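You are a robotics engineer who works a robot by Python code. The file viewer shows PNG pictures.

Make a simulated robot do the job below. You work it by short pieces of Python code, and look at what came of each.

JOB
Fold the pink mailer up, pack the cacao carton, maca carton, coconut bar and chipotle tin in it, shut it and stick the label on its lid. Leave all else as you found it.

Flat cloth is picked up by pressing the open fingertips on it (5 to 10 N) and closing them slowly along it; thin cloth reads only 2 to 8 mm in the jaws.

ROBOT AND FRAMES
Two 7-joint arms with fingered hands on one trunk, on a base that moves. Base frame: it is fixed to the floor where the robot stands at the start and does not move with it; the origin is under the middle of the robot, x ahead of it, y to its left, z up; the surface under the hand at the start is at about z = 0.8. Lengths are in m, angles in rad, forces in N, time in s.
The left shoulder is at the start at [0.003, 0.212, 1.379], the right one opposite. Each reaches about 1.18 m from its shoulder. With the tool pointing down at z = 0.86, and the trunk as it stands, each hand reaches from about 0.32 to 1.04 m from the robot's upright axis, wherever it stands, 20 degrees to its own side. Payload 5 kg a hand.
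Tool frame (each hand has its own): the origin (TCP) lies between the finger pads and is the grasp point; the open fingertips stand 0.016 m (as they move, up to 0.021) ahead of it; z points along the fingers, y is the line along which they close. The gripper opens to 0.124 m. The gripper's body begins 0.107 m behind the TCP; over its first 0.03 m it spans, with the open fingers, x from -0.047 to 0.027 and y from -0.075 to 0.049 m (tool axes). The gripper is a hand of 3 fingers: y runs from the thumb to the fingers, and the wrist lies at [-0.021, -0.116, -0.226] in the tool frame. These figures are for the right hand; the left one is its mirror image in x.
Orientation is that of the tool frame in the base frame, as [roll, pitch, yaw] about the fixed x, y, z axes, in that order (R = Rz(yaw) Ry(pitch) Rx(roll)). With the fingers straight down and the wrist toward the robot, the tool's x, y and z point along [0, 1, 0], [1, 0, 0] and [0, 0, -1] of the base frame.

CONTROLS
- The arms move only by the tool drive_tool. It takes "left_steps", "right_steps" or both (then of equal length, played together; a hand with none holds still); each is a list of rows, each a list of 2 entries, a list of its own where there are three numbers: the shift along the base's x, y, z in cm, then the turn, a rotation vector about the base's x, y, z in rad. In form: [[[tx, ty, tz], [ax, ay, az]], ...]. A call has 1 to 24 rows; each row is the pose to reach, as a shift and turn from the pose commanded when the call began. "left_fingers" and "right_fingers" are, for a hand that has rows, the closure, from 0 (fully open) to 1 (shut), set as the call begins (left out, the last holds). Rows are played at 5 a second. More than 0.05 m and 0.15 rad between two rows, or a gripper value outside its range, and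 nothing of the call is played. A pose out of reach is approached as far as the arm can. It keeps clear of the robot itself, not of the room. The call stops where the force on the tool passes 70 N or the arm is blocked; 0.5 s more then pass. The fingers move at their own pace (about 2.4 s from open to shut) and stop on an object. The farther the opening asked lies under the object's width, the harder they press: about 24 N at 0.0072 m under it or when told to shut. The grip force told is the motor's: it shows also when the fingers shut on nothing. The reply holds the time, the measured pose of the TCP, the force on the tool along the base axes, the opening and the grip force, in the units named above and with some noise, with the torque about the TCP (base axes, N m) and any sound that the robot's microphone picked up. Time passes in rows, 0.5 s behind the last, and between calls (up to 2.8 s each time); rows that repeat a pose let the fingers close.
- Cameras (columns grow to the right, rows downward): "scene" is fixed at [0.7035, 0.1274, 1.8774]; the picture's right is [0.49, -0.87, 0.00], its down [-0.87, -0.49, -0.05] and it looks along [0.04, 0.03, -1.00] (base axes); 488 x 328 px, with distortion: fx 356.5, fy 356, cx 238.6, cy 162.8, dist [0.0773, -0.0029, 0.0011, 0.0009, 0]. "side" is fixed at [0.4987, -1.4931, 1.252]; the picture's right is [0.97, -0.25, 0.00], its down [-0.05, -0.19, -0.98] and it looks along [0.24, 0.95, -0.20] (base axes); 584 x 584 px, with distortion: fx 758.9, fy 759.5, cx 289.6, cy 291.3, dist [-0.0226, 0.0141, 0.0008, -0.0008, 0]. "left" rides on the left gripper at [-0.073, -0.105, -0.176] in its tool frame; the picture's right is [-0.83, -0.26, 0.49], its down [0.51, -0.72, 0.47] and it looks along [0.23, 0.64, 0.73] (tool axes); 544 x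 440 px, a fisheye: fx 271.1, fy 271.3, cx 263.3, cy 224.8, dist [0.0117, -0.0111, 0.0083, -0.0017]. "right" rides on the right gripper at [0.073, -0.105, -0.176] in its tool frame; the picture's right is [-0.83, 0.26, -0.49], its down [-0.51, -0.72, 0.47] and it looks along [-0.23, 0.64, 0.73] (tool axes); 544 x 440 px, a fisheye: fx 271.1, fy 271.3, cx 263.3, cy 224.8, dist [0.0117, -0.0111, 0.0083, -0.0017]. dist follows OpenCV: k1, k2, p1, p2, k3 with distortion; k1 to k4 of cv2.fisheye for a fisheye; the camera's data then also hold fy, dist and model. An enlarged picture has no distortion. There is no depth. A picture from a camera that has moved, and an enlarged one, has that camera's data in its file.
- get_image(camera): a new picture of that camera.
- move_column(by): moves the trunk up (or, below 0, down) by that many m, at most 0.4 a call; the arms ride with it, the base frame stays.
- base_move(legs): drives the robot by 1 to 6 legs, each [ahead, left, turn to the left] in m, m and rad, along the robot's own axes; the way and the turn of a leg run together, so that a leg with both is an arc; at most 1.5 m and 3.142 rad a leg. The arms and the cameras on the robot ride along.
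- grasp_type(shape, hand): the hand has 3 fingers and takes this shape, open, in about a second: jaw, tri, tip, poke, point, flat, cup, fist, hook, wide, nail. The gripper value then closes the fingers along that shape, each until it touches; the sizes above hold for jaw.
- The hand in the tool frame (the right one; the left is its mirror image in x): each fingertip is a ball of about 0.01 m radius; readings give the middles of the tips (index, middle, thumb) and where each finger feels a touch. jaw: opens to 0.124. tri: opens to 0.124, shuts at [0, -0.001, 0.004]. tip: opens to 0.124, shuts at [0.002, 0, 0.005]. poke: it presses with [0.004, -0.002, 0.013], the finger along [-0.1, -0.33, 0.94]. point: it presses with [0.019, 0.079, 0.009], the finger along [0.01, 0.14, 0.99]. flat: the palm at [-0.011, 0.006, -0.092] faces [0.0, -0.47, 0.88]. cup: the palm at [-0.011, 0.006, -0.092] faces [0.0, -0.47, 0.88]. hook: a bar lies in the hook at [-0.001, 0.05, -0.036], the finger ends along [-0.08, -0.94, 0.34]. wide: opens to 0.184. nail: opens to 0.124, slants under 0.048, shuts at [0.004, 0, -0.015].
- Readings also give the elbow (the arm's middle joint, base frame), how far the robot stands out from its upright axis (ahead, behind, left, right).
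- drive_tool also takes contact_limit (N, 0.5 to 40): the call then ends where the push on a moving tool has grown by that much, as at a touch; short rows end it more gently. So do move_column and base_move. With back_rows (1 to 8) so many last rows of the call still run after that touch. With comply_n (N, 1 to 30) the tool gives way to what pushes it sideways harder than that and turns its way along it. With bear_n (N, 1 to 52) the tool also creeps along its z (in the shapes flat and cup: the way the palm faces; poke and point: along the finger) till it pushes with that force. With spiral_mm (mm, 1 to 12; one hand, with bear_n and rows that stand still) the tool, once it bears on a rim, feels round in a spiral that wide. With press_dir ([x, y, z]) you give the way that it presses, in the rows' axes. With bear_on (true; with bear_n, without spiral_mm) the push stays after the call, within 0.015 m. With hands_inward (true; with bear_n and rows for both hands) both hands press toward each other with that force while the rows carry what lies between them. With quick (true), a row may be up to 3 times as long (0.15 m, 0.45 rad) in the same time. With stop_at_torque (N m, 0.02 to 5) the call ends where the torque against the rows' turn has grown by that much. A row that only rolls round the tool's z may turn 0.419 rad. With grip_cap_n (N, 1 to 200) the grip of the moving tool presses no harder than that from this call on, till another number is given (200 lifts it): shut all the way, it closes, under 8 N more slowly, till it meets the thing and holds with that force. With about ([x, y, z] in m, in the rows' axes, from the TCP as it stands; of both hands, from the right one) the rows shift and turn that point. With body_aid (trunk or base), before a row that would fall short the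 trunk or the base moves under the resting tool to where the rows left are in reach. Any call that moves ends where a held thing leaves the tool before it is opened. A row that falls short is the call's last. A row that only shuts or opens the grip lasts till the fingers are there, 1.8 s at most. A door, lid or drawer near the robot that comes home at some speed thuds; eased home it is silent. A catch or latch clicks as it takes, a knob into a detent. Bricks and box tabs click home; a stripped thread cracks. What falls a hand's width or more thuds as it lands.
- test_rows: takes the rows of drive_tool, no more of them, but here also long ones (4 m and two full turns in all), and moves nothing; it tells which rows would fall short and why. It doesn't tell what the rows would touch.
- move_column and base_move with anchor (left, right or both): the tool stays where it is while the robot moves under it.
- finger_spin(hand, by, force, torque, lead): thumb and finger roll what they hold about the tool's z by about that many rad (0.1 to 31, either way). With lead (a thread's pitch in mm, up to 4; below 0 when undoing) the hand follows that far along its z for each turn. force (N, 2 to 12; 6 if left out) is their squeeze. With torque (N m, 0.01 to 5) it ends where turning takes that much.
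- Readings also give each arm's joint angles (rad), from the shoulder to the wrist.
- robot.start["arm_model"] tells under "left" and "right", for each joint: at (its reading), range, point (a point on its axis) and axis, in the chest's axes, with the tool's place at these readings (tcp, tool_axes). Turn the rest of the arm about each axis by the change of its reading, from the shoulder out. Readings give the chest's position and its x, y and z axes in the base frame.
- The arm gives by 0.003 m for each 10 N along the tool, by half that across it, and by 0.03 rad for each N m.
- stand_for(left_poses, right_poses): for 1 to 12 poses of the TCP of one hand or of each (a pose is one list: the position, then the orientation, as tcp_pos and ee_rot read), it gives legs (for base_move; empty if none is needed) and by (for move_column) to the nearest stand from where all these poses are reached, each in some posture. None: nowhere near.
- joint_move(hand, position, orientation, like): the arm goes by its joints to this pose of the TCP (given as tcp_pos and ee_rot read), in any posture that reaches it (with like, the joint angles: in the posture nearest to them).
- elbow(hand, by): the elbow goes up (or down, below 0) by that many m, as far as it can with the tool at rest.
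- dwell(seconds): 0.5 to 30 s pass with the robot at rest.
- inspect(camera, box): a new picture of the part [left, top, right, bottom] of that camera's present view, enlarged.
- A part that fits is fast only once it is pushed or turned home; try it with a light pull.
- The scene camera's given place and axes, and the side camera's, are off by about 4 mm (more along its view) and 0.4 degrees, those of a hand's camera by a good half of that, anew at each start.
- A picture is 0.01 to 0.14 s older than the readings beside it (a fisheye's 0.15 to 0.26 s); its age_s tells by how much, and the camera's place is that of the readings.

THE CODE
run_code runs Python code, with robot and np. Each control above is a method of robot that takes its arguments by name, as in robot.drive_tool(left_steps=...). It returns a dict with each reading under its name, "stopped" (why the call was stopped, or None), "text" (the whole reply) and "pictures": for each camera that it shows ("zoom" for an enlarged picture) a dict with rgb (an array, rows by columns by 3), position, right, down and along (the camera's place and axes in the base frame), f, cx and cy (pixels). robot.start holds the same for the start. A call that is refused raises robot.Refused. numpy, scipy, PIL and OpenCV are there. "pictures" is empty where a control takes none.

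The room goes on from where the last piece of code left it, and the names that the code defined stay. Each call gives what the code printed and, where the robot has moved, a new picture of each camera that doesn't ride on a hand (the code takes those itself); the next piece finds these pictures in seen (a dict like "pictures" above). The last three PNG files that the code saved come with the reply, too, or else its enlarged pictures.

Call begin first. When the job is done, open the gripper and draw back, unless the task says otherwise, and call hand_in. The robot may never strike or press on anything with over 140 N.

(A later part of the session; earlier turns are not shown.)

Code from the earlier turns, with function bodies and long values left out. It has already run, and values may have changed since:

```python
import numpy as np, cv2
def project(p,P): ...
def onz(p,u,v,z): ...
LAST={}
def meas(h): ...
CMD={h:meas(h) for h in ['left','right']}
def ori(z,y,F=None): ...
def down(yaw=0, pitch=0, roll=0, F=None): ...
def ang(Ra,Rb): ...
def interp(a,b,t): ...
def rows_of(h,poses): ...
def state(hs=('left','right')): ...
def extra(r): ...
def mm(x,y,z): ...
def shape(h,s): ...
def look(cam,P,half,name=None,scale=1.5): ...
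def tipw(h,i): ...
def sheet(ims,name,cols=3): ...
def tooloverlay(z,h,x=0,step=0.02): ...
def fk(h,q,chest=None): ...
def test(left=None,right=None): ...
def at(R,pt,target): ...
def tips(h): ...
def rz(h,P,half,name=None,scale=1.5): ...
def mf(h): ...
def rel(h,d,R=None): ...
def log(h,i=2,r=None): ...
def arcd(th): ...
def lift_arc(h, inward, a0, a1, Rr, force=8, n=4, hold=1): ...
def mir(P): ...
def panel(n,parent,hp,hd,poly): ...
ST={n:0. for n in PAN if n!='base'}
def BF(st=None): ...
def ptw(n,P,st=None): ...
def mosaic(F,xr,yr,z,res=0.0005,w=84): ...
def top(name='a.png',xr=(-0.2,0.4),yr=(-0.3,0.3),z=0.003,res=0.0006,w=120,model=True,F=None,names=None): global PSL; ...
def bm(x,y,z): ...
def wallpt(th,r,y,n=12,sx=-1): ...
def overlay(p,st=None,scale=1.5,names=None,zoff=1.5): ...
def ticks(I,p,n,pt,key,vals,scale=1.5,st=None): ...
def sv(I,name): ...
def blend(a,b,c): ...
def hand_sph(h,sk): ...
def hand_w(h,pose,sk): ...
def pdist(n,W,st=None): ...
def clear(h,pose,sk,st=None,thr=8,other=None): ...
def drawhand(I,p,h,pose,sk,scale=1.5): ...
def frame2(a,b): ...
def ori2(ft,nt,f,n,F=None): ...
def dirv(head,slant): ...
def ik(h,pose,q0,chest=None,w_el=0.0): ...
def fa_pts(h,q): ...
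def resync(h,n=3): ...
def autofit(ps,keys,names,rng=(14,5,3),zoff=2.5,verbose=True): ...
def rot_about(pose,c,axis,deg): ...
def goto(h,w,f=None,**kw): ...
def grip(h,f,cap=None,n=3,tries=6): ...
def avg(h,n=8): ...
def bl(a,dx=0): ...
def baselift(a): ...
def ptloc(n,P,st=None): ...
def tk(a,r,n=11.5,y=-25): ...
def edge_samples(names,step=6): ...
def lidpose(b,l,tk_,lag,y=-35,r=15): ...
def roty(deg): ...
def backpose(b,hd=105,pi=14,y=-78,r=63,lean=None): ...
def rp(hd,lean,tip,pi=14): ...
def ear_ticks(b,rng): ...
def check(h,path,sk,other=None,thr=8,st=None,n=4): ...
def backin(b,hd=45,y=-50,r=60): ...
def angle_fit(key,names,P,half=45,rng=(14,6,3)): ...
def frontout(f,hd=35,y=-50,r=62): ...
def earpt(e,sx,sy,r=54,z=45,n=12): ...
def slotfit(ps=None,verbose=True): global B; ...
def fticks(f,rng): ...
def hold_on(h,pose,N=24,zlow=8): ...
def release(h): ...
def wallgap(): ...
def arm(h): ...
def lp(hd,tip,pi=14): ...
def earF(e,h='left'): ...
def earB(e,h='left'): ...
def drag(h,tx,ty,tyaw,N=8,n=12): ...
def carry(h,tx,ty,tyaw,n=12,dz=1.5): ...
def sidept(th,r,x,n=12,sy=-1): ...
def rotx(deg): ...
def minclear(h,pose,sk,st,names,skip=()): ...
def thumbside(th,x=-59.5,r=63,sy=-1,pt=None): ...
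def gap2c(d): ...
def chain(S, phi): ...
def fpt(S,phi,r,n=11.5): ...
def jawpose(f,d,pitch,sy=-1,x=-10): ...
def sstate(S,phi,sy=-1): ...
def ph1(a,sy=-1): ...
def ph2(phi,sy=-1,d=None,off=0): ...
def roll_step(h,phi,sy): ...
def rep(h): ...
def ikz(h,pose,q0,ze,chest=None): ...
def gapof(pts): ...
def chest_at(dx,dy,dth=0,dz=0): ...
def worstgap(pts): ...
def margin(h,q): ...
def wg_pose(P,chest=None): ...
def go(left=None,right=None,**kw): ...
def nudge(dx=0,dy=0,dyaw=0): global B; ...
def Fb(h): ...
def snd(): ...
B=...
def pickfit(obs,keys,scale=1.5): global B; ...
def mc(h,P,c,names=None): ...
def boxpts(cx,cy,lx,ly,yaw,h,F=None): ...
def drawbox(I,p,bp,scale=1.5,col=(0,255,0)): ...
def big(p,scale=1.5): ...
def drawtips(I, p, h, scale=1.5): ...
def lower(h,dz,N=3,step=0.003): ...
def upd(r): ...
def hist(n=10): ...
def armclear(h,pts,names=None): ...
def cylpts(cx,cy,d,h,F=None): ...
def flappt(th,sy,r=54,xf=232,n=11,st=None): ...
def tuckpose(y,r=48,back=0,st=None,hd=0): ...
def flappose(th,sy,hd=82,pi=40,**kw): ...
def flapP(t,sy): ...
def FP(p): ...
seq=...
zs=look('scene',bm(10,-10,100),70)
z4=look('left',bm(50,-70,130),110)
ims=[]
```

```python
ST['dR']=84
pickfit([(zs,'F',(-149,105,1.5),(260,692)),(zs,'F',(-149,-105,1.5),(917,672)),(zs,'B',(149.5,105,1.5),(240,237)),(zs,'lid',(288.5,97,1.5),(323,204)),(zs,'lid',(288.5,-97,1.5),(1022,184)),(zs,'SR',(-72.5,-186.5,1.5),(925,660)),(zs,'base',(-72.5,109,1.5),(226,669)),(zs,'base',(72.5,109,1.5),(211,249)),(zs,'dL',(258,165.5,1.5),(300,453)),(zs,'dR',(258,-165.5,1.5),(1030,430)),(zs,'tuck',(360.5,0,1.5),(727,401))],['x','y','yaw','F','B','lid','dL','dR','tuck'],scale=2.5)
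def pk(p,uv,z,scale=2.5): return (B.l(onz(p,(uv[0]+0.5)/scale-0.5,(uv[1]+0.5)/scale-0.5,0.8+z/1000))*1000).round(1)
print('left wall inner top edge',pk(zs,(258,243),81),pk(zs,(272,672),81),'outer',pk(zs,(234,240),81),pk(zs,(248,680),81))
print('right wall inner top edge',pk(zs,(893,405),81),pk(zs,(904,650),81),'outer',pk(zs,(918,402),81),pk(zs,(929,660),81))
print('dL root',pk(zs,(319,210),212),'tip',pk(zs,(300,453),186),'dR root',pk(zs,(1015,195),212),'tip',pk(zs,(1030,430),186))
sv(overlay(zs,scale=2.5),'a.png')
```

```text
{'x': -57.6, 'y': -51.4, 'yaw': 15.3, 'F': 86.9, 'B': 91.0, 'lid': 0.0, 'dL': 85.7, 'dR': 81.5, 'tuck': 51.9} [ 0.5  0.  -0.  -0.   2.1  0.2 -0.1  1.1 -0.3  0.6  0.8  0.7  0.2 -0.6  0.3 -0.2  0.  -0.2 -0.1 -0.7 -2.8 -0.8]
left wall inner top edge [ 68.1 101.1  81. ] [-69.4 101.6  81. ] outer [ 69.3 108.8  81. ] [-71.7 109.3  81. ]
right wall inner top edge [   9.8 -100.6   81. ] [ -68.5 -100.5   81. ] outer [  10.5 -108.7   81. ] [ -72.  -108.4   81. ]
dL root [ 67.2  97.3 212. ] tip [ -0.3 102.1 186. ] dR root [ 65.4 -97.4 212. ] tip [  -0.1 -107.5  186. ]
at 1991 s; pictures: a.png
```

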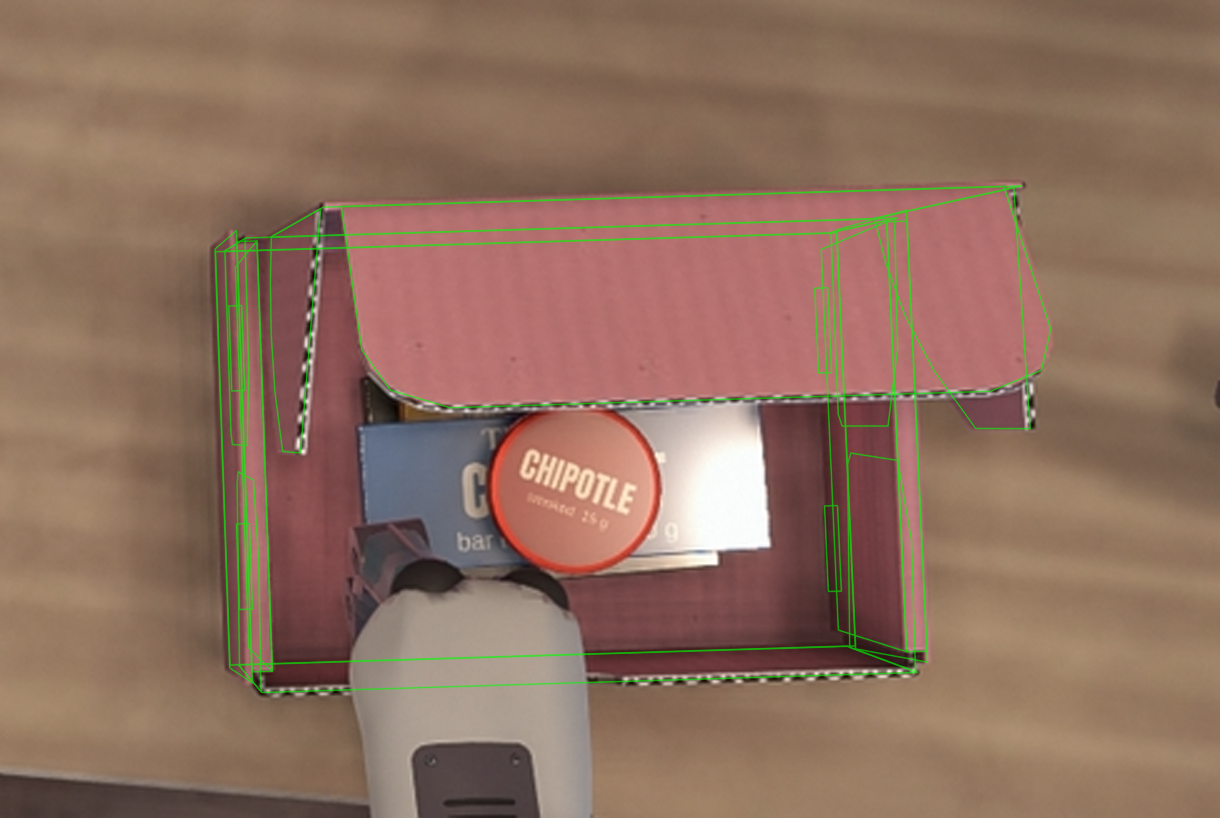

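```python
resync('right'); goto('right',FP((26,-132,144)),step=0.008)
go(right=FP((26,-100,144)),step=0.004,hold=1,verbose=False); resync('right'); print((B.l(tipw('right',0))*1000).round(1))
go(right=FP((26,-88.5,144)),step=0.003,hold=3,verbose=False); print((B.l(tipw('right',0))*1000).round(1),Fb('right').round(1))
z1=look('left',bm(50,-70,130),110)
upd(robot.dwell(seconds=3))
go(right=FP((26,-140,144)),step=0.004,hold=2,verbose=False)
go(right=FP((0,-200,155)),step=0.01,verbose=False); upd(robot.dwell(seconds=2))
zs=look('scene',bm(10,-10,100),70); sv(overlay(zs,scale=2.5),'a.png')
```

```text
[  26.4 -100.2  142.9]
[ 23.6 -90.1 144.8] [-0.4 -1.3 -0. ]
at 2012 s; pictures: scene, side, a.png
```

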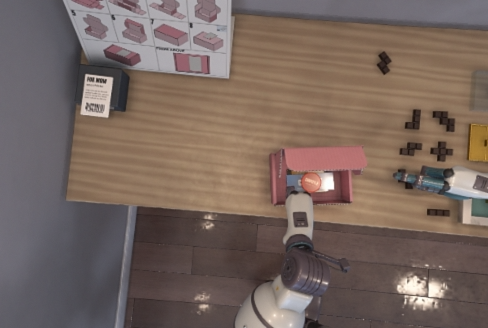

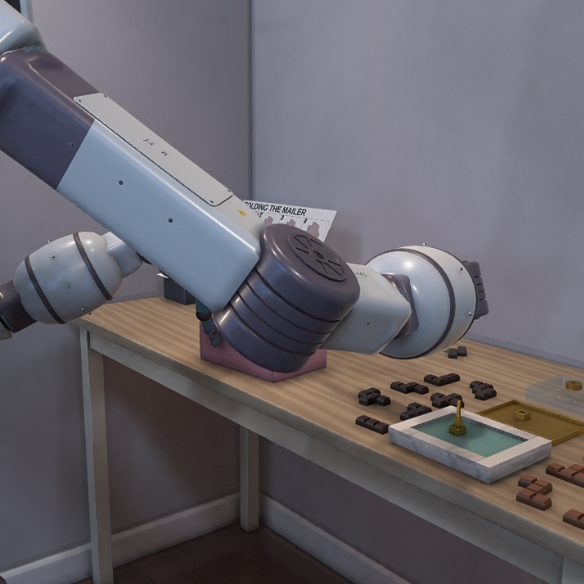

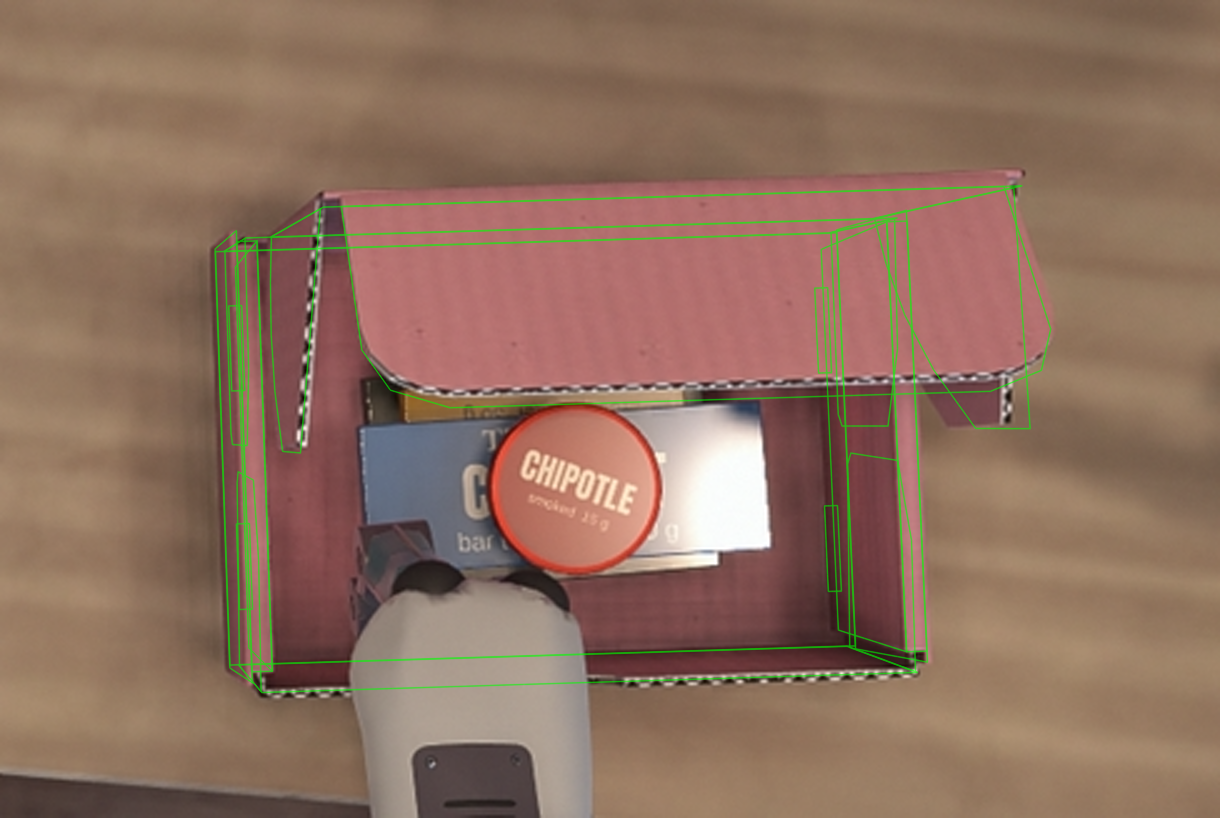

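```python
ST.update(dR=87,lid=-1.5)
go(left=rel('left',[0,0,3]),step=0.002,hold=2,verbose=False); resync('left'); rep('left'); print(LAST.get('left_still pressing with'))
grip('left',0.8); resync('left'); rep('left')
go(left=(CMD['left'][0]+B.wv([-0.005,0,0.06]),None),step=0.01,verbose=False)
OBS=(bm(-5,235,85),down(-88,40,F=B))
pathL=[(bm(-100,120,140),down(-20,8,F=B)),(bm(-70,230,130),down(-60,25,F=B)),OBS]
check('left',pathL,blend('jaw0','jaw1',0.8),thr=15); print([np.round(wg_pose(P),2).tolist() for P in pathL])
go(left=pathL)
resync('right'); go(right=(bm(-70,-210,200),down(45,20,F=B)),verbose=False); shape('right','jaw'); grip('right',0.5)
zs=look('scene',bm(10,0,100),70); z4=look('left',bm(0,90,150),90)
sheet([overlay(zs,scale=1.8),overlay(z4,scale=1.5)],'a.png',2)
```

```text
0.0003 23.9 F [1.9 0.6 8.8] T [-0.02 -0.05  0.02] [[-64.0, 38.0, 56.2], [-81.0, 44.6, 56.5]]
None
left grip 0.0264 0.0 [[-0.0092, 0.0218, 0.0048], [0.014, 0.0218, 0.0043], [0.0003, -0.0228, 0.0032]] None
0.0264 0.2 F [ 0.   0.  -0.2] T [-0.    0.01 -0.02] [[-47.0, 39.3, 63.5], [-91.8, 47.9, 61.0]]
clear: [[], [], []]
[[113.02, 0.44], [80.02, 0.59], [142.02, 0.78]]
  > stops so far: 2
left M [-128.   171.8   73. ] err [ -3.7  -2.2 -12. ] 0.014 F [ 0.5 -0.5 -0.3] w 0.0264 g 0.1 q [ 0.24  0.74  0.01  1.26  2.08 -1.47 -1.65]
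  > stops so far: 2
right jaw [[0.0091, 0.0716, 0.0043], [-0.0149, 0.067, 0.005], [0.0027, -0.0681, 0.003]] 0.1126
right grip 0.062 0.1 [[0.0076, 0.0398, 0.0047], [-0.0159, 0.0413, 0.0052], [0.0001, -0.0419, 0.0026]] None
at 2035 s; pictures: scene, side, a.png
```

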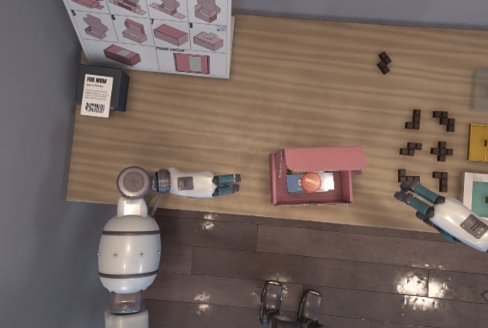

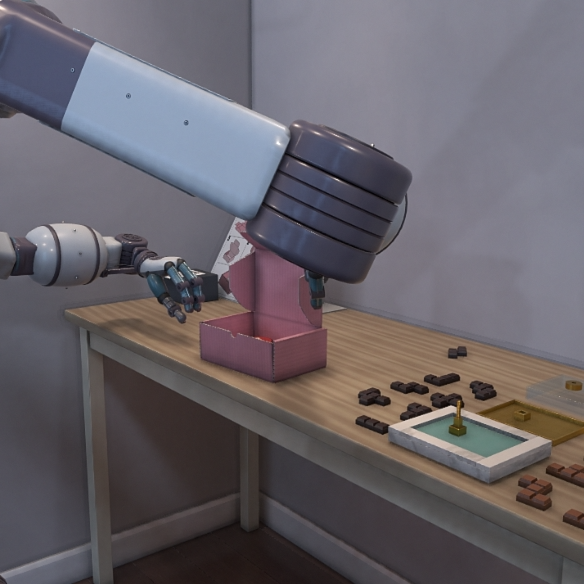

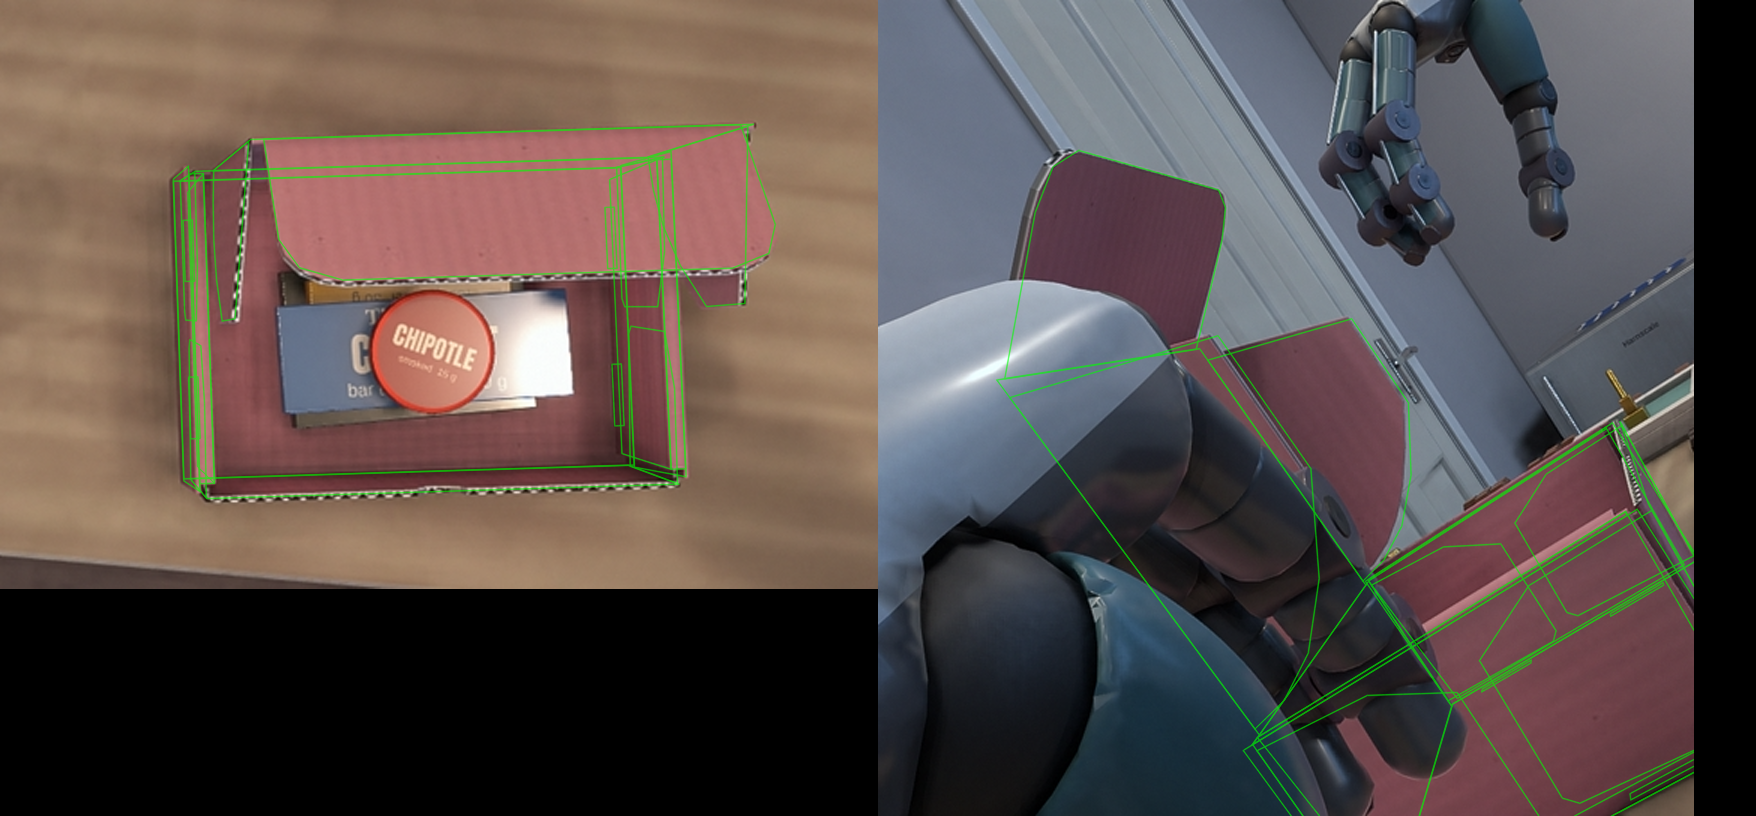

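```python
def campose(h,C,R_):
    off=np.array([-0.073 if h=='left' else 0.073,-0.105,-0.176]); return (C-R_@off,R_)
OBS=campose('left',bm(-70,390,165),down(-52,35,F=B)); print((B.l(OBS[0])*1000).round(),wg_pose(OBS),clear('left',OBS,'jaw0',thr=30))
resync('left'); goto('left',OBS)
def sideview(cam='left',y=92,xr=(-130,110),zr=(40,290),res=0.3,model=True,names=('F','B','lid','tuck','dL'),half=None,p=None):
    c=bm(np.mean(xr),y,np.mean(zr))
    if p is None:
        p0=robot.get_image(camera=cam)['pictures'][cam]; uv=project(p0,np.array([bm(x,y,z) for x in xr for z in zr]))
        p=look(cam,c,half or float(np.abs(uv-project(p0,c)[0]).max())*1.02)
    X,Z=np.meshgrid(np.arange(xr[1],xr[0],-res),np.arange(zr[1],zr[0],-res))
    if y<0: X=X[:,::-1]
    W=B.w(np.c_[X.ravel(),np.full(X.size,y),Z.ravel()]/1000); uv=project(p,W).reshape(*X.shape,2).astype(np.float32)
    I=cv2.remap(np.asarray(p['rgb']).astype(np.uint8),uv[...,0],uv[...,1],cv2.INTER_CUBIC); I=np.clip(I.astype(float)*1.25,0,255).astype(np.uint8)
    px=lambda x,z:(((xr[1]-x) if y>0 else (x-xr[0]))/res,(zr[1]-z)/res)
    for x in range(int(np.ceil(xr[0]/20))*20,int(xr[1])+1,20):
        cv2.putText(I,str(x),(int(px(x,0)[0])-12,12),0,0.4,(255,255,0),1)
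        for z in range(int(np.ceil(zr[0]/20))*20,int(zr[1])+1,20): cv2.drawMarker(I,tuple(int(v) for v in px(x,z)),(0,255,255),0,5,1)
    for z in range(int(np.ceil(zr[0]/20))*20,int(zr[1])+1,20): cv2.putText(I,str(z),(2,int(px(0,z)[1])+4),0,0.4,(255,255,0),1)
    if model:
        for n,q in (('F',[(-71.5,0),(-149,0)]),('B',[(71.5,0),(149.5,0)]),('lid',[(149.5,0),(288.5,0)]),('tuck',[(288.5,0),(360.5,0)])):
            L=ptloc(n,np.array(q,float)); a,b=[tuple(int(v*16) for v in px(l[0],l[2])) for l in L]; cv2.line(I,a,b,(0,255,0),1,cv2.LINE_AA,4)
    return I
sv(sideview(),'a.png')
```

```text
[103. 288.  81.] (np.float64(125.35617073888922), np.float64(0.7581571017590929)) ['table:t3 28']
at 2040 s; pictures: scene, side, a.png
```

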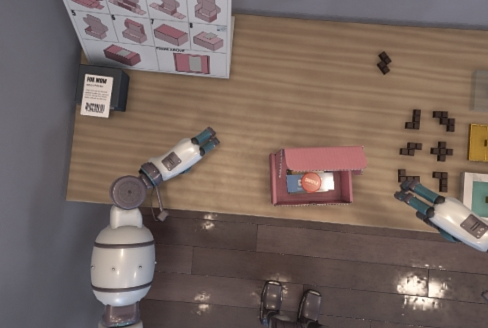

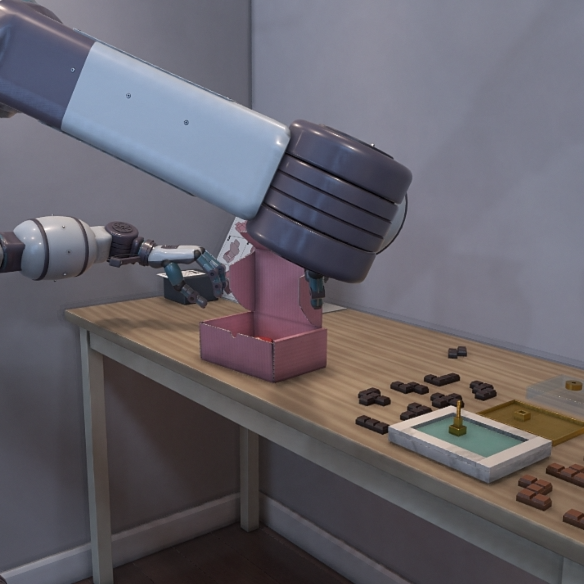

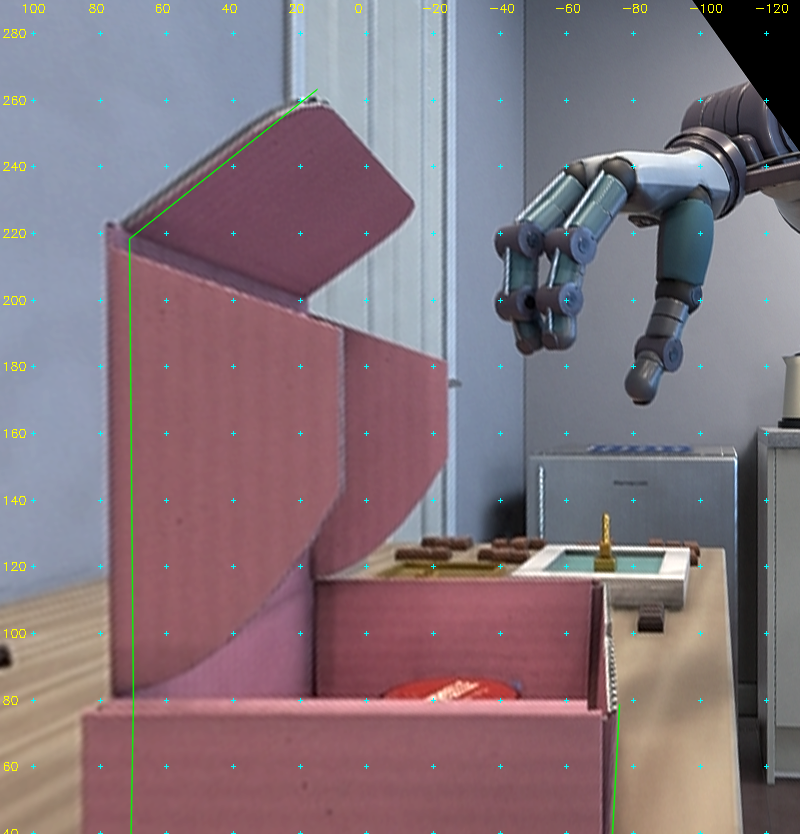

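```python
def stA(a,t): return dict(ST,lid=a-(ST['B']-90),tuck=t)
def tk(a,t,r,n=11,y=0): return ptw('tuck',np.array([[288.5+r,y,1.5-n]]),stA(a,t))[0]
def ld(a,s,n=11.5,y=0): return ptw('lid',np.array([[288.5-s,y,1.5-n]]),stA(a,0))[0]
RB=B.wv([0.003,0,0])
def fmid():
    f=np.array(LAST['right_fingertips']); return (f[0]+f[1])/2
FM=fmid()
def bendP(t,a=-2,r=52,n=11): return at(down(0,np.interp(t,[45,60,105],[10,18,42]),F=B),FM,tk(a,t,r,n)+RB)
for t in (40,52,70,90,104): print(t,(B.l(tk(-2,t,52))*1000).round(),clear('right',bendP(t),blend('jaw0','jaw1',0.5),stA(-2,max(t,52)),thr=12))
resync('right'); P0=bendP(50,n=30)
pathR=[(bm(-60,-120,300),down(20,12,F=B)),(P0[0]+[0,0,0.03],P0[1]),P0]; check('right',pathR,blend('jaw0','jaw1',0.5),thr=12); test(right=pathR+[bendP(t) for t in (52,80,104)])
goto('right',pathR)
ims=[]
for grp in ((50,),(56,62,68),(74,80)):
    r=go(right=[bendP(t) for t in grp],step=0.003,astep=0.05,hold=1,verbose=False); ST.update(stA(-2,grp[-1]))
    print(grp[-1],'F',Fb('right').round(1),LAST.get('right_touch'),(B.lv(meas('right')[0]-CMD['right'][0])*1000).round(1),r['stopped'] or '')
    ims.append(sideview(xr=(-90,110),zr=(60,310),res=0.42))
    if r['stopped'] or np.linalg.norm(Fb('right'))>12: break
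sheet(ims,'a.png',3)
```

```text
40 [ 52.  -0. 266.] []
52 [ 42.  -0. 260.] ['tuck:m3 2']
70 [ 31.   0. 248.] ['tuck:m3 1']
90 [ 23.   0. 231.] ['tuck:m3 0']
104 [ 22.  -0. 218.] ['tuck:m3 -1']
clear: [[], [], []]
every row is in reach
right fingertips at the last pose, as now bent (base frame): [[0.828, -0.021, 1.019], [0.841, -0.041, 1.019], [0.778, -0.06, 0.966]]
50 F [0.  0.2 0.1] None [ 0.9 -0.  -1.4] 
68 F [0.1 0.4 1.2] [[0.0084, 0.0336, 0.0099], [-0.0164, 0.0333, 0.0099], None] [ 1.  -1.2 -0.3] 
80 F [-0.1  0.8  2.3] [[0.0083, 0.0362, 0.0108], [-0.0172, 0.0371, 0.0135], None] [-0.4  0.6 -0.1]
at 2052 s; pictures: scene, side, a.png
```

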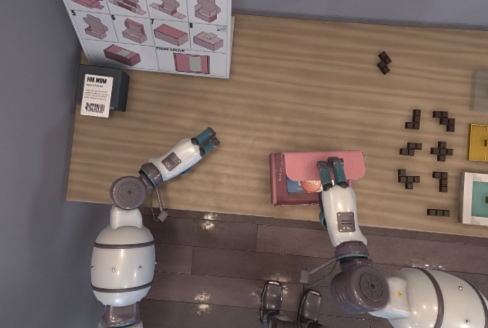

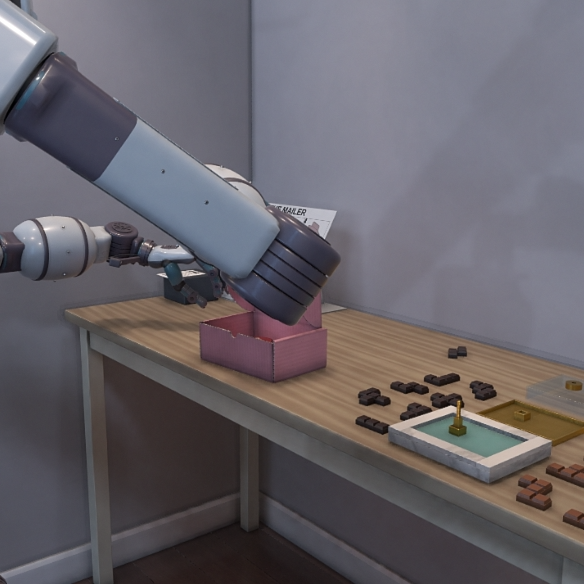

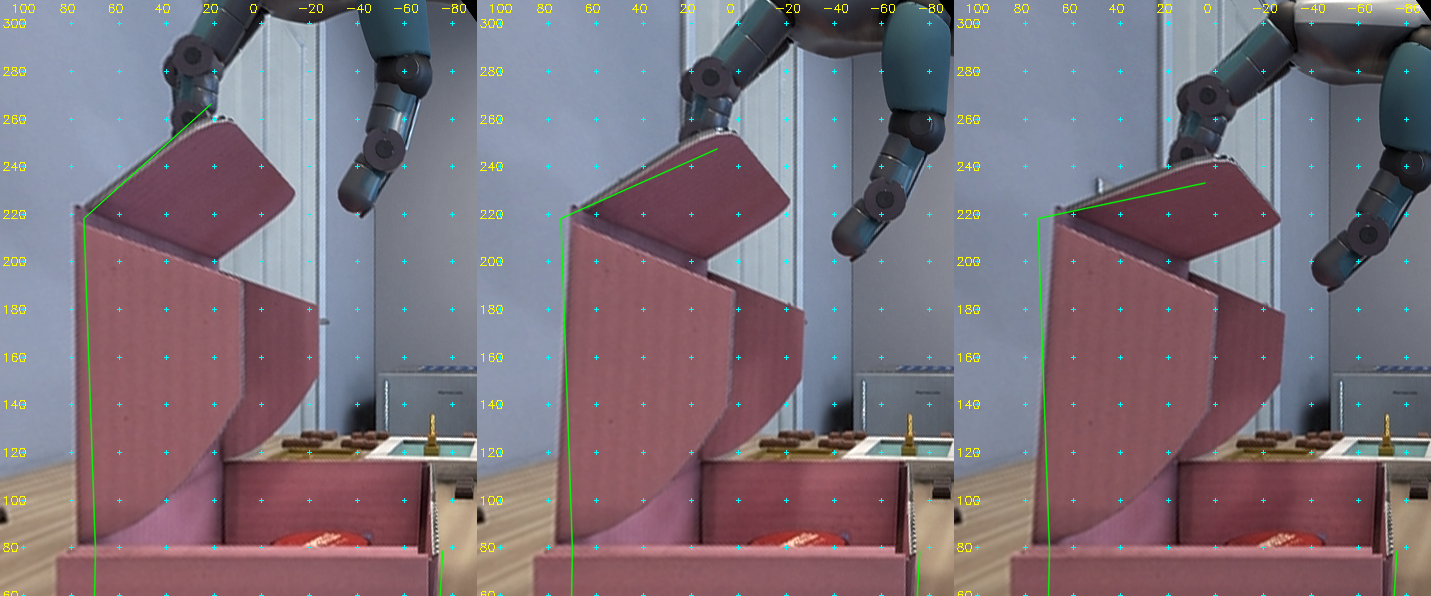

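```python
ims=[]
for grp in ((86,92),(98,104),(109,)):
    r=go(right=[bendP(t) for t in grp],step=0.003,astep=0.05,hold=1,verbose=False); ST.update(stA(3,grp[-1]-12))
    print(grp[-1],'F',Fb('right').round(1),LAST.get('right_touch'),(B.lv(meas('right')[0]-CMD['right'][0])*1000).round(1),r['stopped'] or '')
    ims.append(sideview(xr=(-90,110),zr=(60,310),res=0.42))
    if r['stopped'] or np.linalg.norm(Fb('right'))>12: break
sheet(ims,'a.png',3)
```

```text
92 F [-1.2 -0.2  4.9] [[0.0081, 0.0347, 0.0113], [-0.019, 0.0388, 0.0153], None] [-0.6 -0.6  0. ] 
104 F [-0.7 -0.2  5.9] [None, [-0.0147, 0.0386, 0.0158], None] [-0.8 -0.5  2.6] 
109 F [-0.6  0.1  5.6] [None, [-0.0133, 0.0391, 0.0157], None] [-0.7 -0.1  2.1]
at 2056 s; pictures: scene, side, a.png
```

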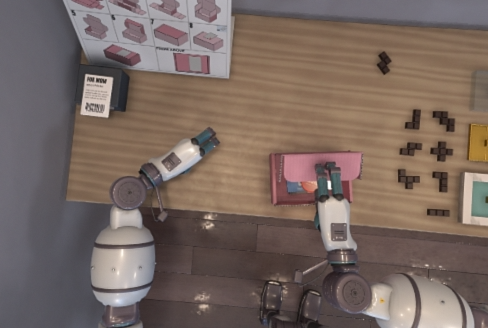

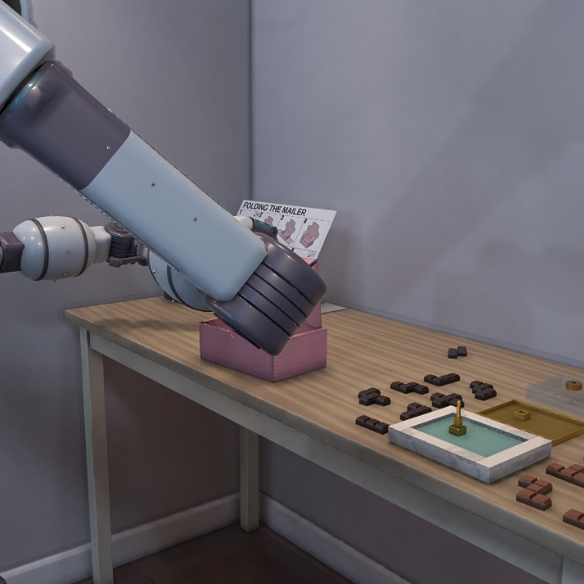

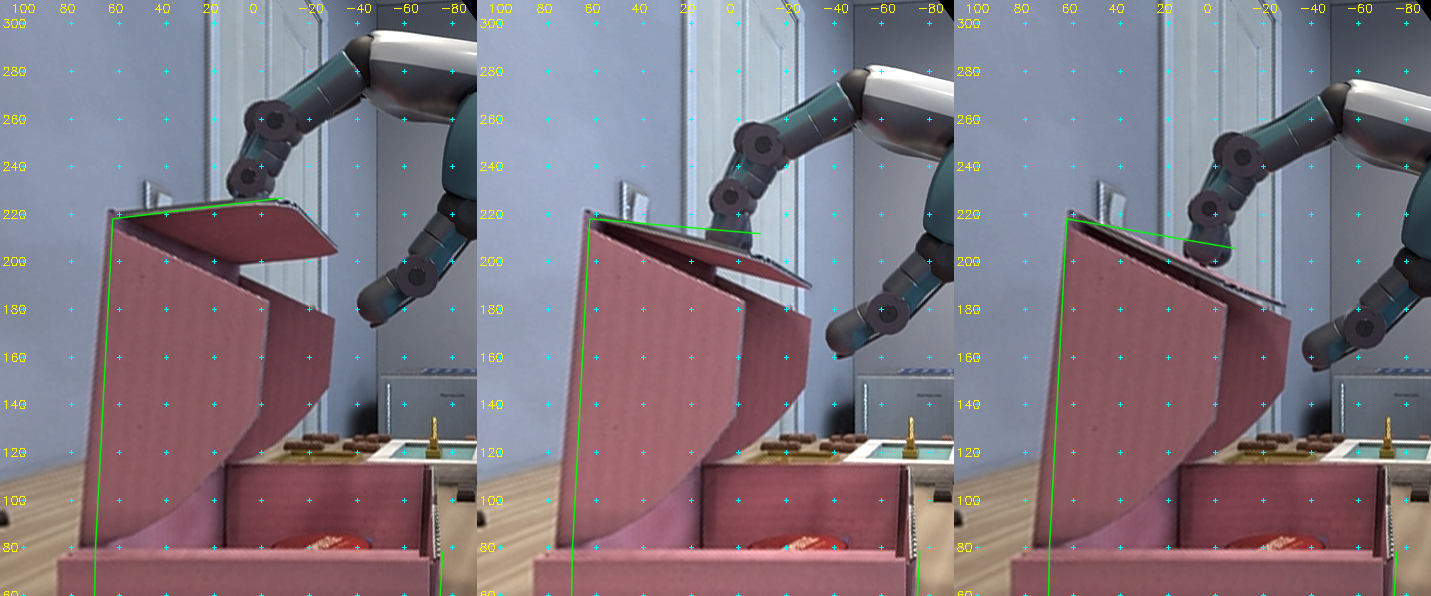

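```python
go(right=[bendP(t) for t in (95,80,68)]+[(bendP(68)[0]+[0,0,0.03],bendP(68)[1])],step=0.008,astep=0.1,verbose=False); print(Fb('right').round(1),LAST.get('right_touch'))
upd(robot.dwell(seconds=1.5)); ST.update(stA(1,72))
zs=look('scene',bm(10,0,100),70)
sheet([sideview(),overlay(zs,scale=1.8)],'a.png',2)
```

```text
[0.6 0.2 0.5] None
at 2060 s; pictures: scene, side, a.png
```

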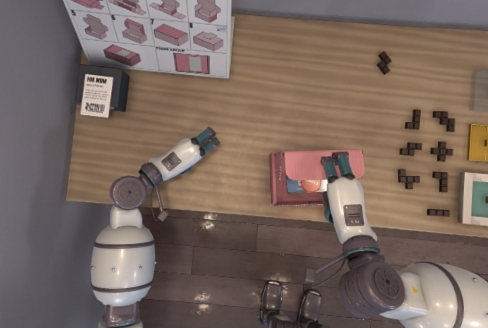

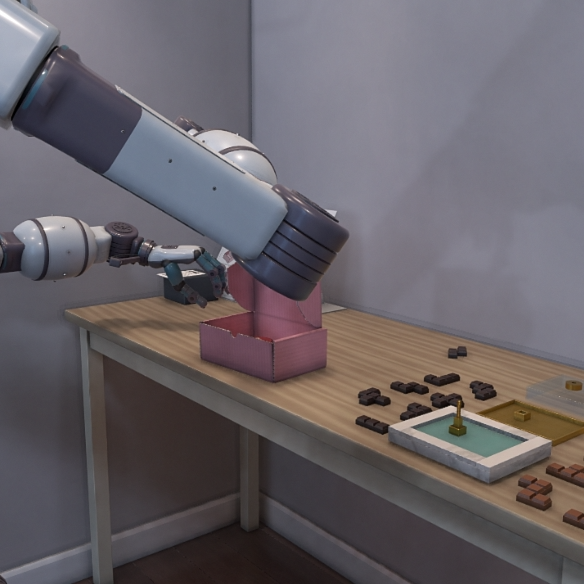

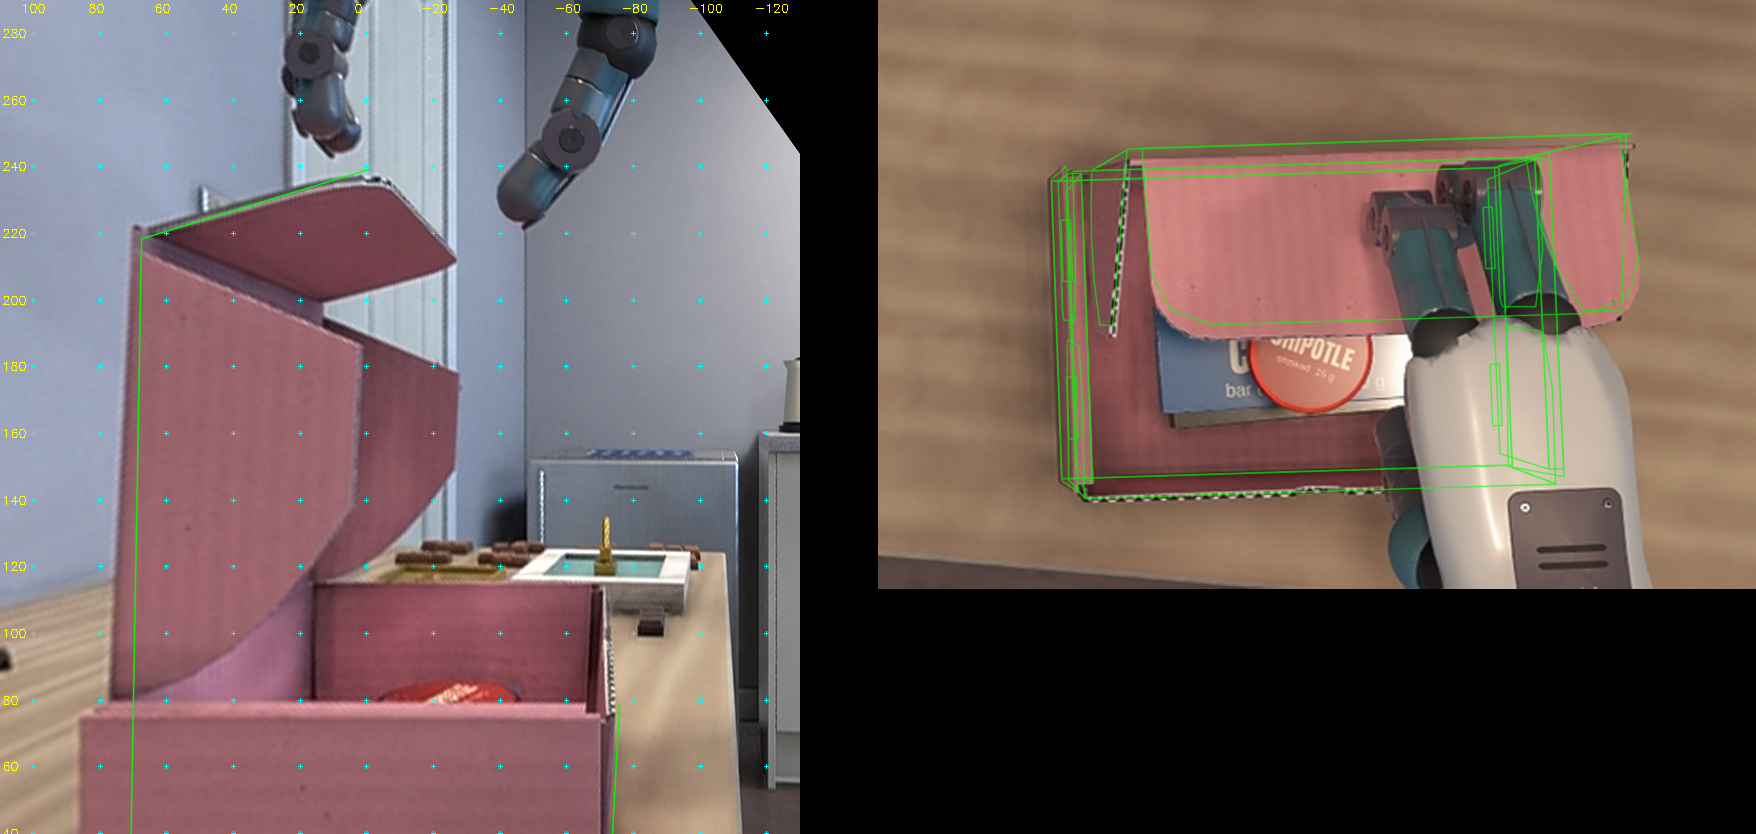

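```python
grip('right',0.3); resync('right'); FM=fmid()
def swingP(a,t=94,r=30,n=10): return at(down(0,np.interp(a+t,[70,92,142],[18,30,65]),F=B),FM,tk(a,t,r,n)+RB)
for a in (2,20,35,48): print(a,(B.l(tk(a,94,30))*1000).round(),clear('right',swingP(a),blend('jaw0','jaw1',0.3),stA(a,94),thr=14))
P0=swingP(2.5,72,n=28); test(right=[P0]+[swingP(a) for a in (3,20,35,48)])
goto('right',P0,step=0.008)
ims=[]
r=go(right=[swingP(2.5,t) for t in (72,80,88,94)],step=0.003,astep=0.05,hold=1,verbose=False); ST.update(stA(2.5,94)); print('F',Fb('right').round(1),LAST.get('right_touch'))
ims.append(sideview(xr=(-110,100),zr=(40,280),res=0.42))
for grp in ((6,10,14,18),(22,25,28)):
    r=go(right=[swingP(a) for a in grp],step=0.003,astep=0.05,hold=1,verbose=False); ST.update(stA(grp[-1],94))
    print(grp[-1],'F',Fb('right').round(1),LAST.get('right_touch'),(B.lv(meas('right')[0]-CMD['right'][0])*1000).round(1),r['stopped'] or '')
    ims.append(sideview(xr=(-110,100),zr=(40,280),res=0.42))
    if r['stopped'] or np.linalg.norm(Fb('right'))>12: break
sheet(ims,'a.png',3)
```

```text
right grip 0.0845 0.0 [[0.0076, 0.0525, 0.0046], [-0.015, 0.0524, 0.0043], [-0.0001, -0.0543, 0.0029]] None
2 [ 34.  -0. 226.] ['tuck:m3 -1']
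20 [ -9.   0. 208.] ['tuck:m3 -2']
35 [-40.   0. 183.] ['tuck:m3 -3']
48 [-60.  -0. 156.] ['tuck:m3 -4']
every row is in reach
right fingertips at the last pose, as now bent (base frame): [[0.76, -0.063, 0.954], [0.771, -0.083, 0.954], [0.724, -0.095, 0.859]]
F [-0.7 -0.8  4.2] [None, [-0.0116, 0.054, 0.0159], None]
18 F [-0.3  0.9  4.4] [None, [-0.0116, 0.0531, 0.0162], None] [-1.4 -0.1  2.2] 
28 F [-0.4 -0.5  4.5] [None, [-0.0123, 0.0528, 0.0161], None] [-2.4 -0.2  1. ]
at 2077 s; pictures: scene, side, a.png
```

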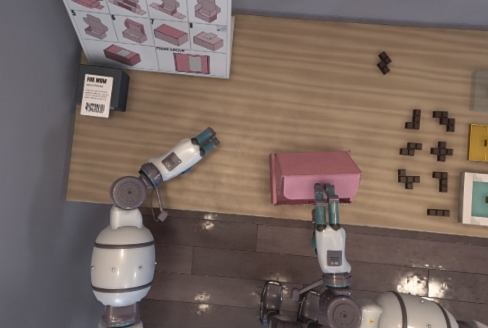

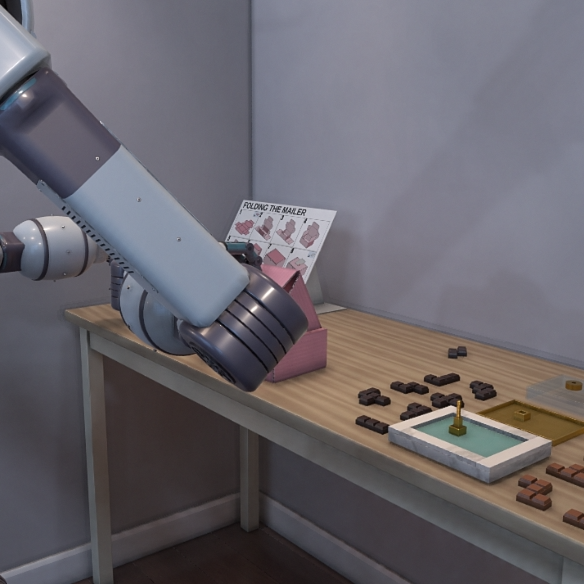

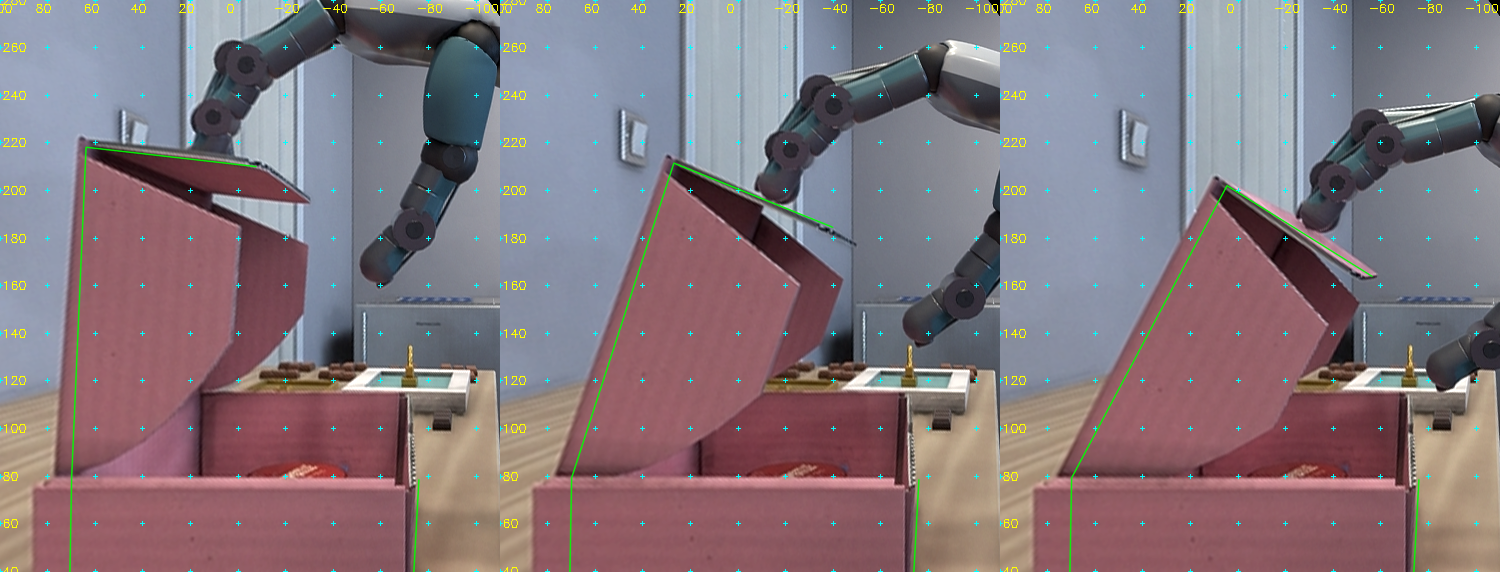

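```python
ims=[]
for grp in ((31,34,37),(40,43,46)):
    r=go(right=[swingP(a,92) for a in grp],step=0.003,astep=0.05,hold=1,verbose=False); ST.update(stA(grp[-1],94))
    print(grp[-1],'F',Fb('right').round(1),LAST.get('right_touch'),(B.lv(meas('right')[0]-CMD['right'][0])*1000).round(1),r['stopped'] or '')
    ims.append(sideview(xr=(-130,100),zr=(30,240),res=0.35)); ims.append(big(look('side',bm(20,-100,100),45),1.05))
    if r['stopped'] or np.linalg.norm(Fb('right'))>12: break
sheet(ims,'a.png',2)
```

```text
37 F [-1.2  0.1  3.6] [None, [-0.0127, 0.0537, 0.017], None] [-2.1 -0.9 -0.2] 
46 F [-0.3 -0.1  2.1] [None, [-0.0129, 0.0531, 0.0157], None] [-0.3 -1.2 -0.4]
at 2082 s; pictures: scene, side, a.png
```

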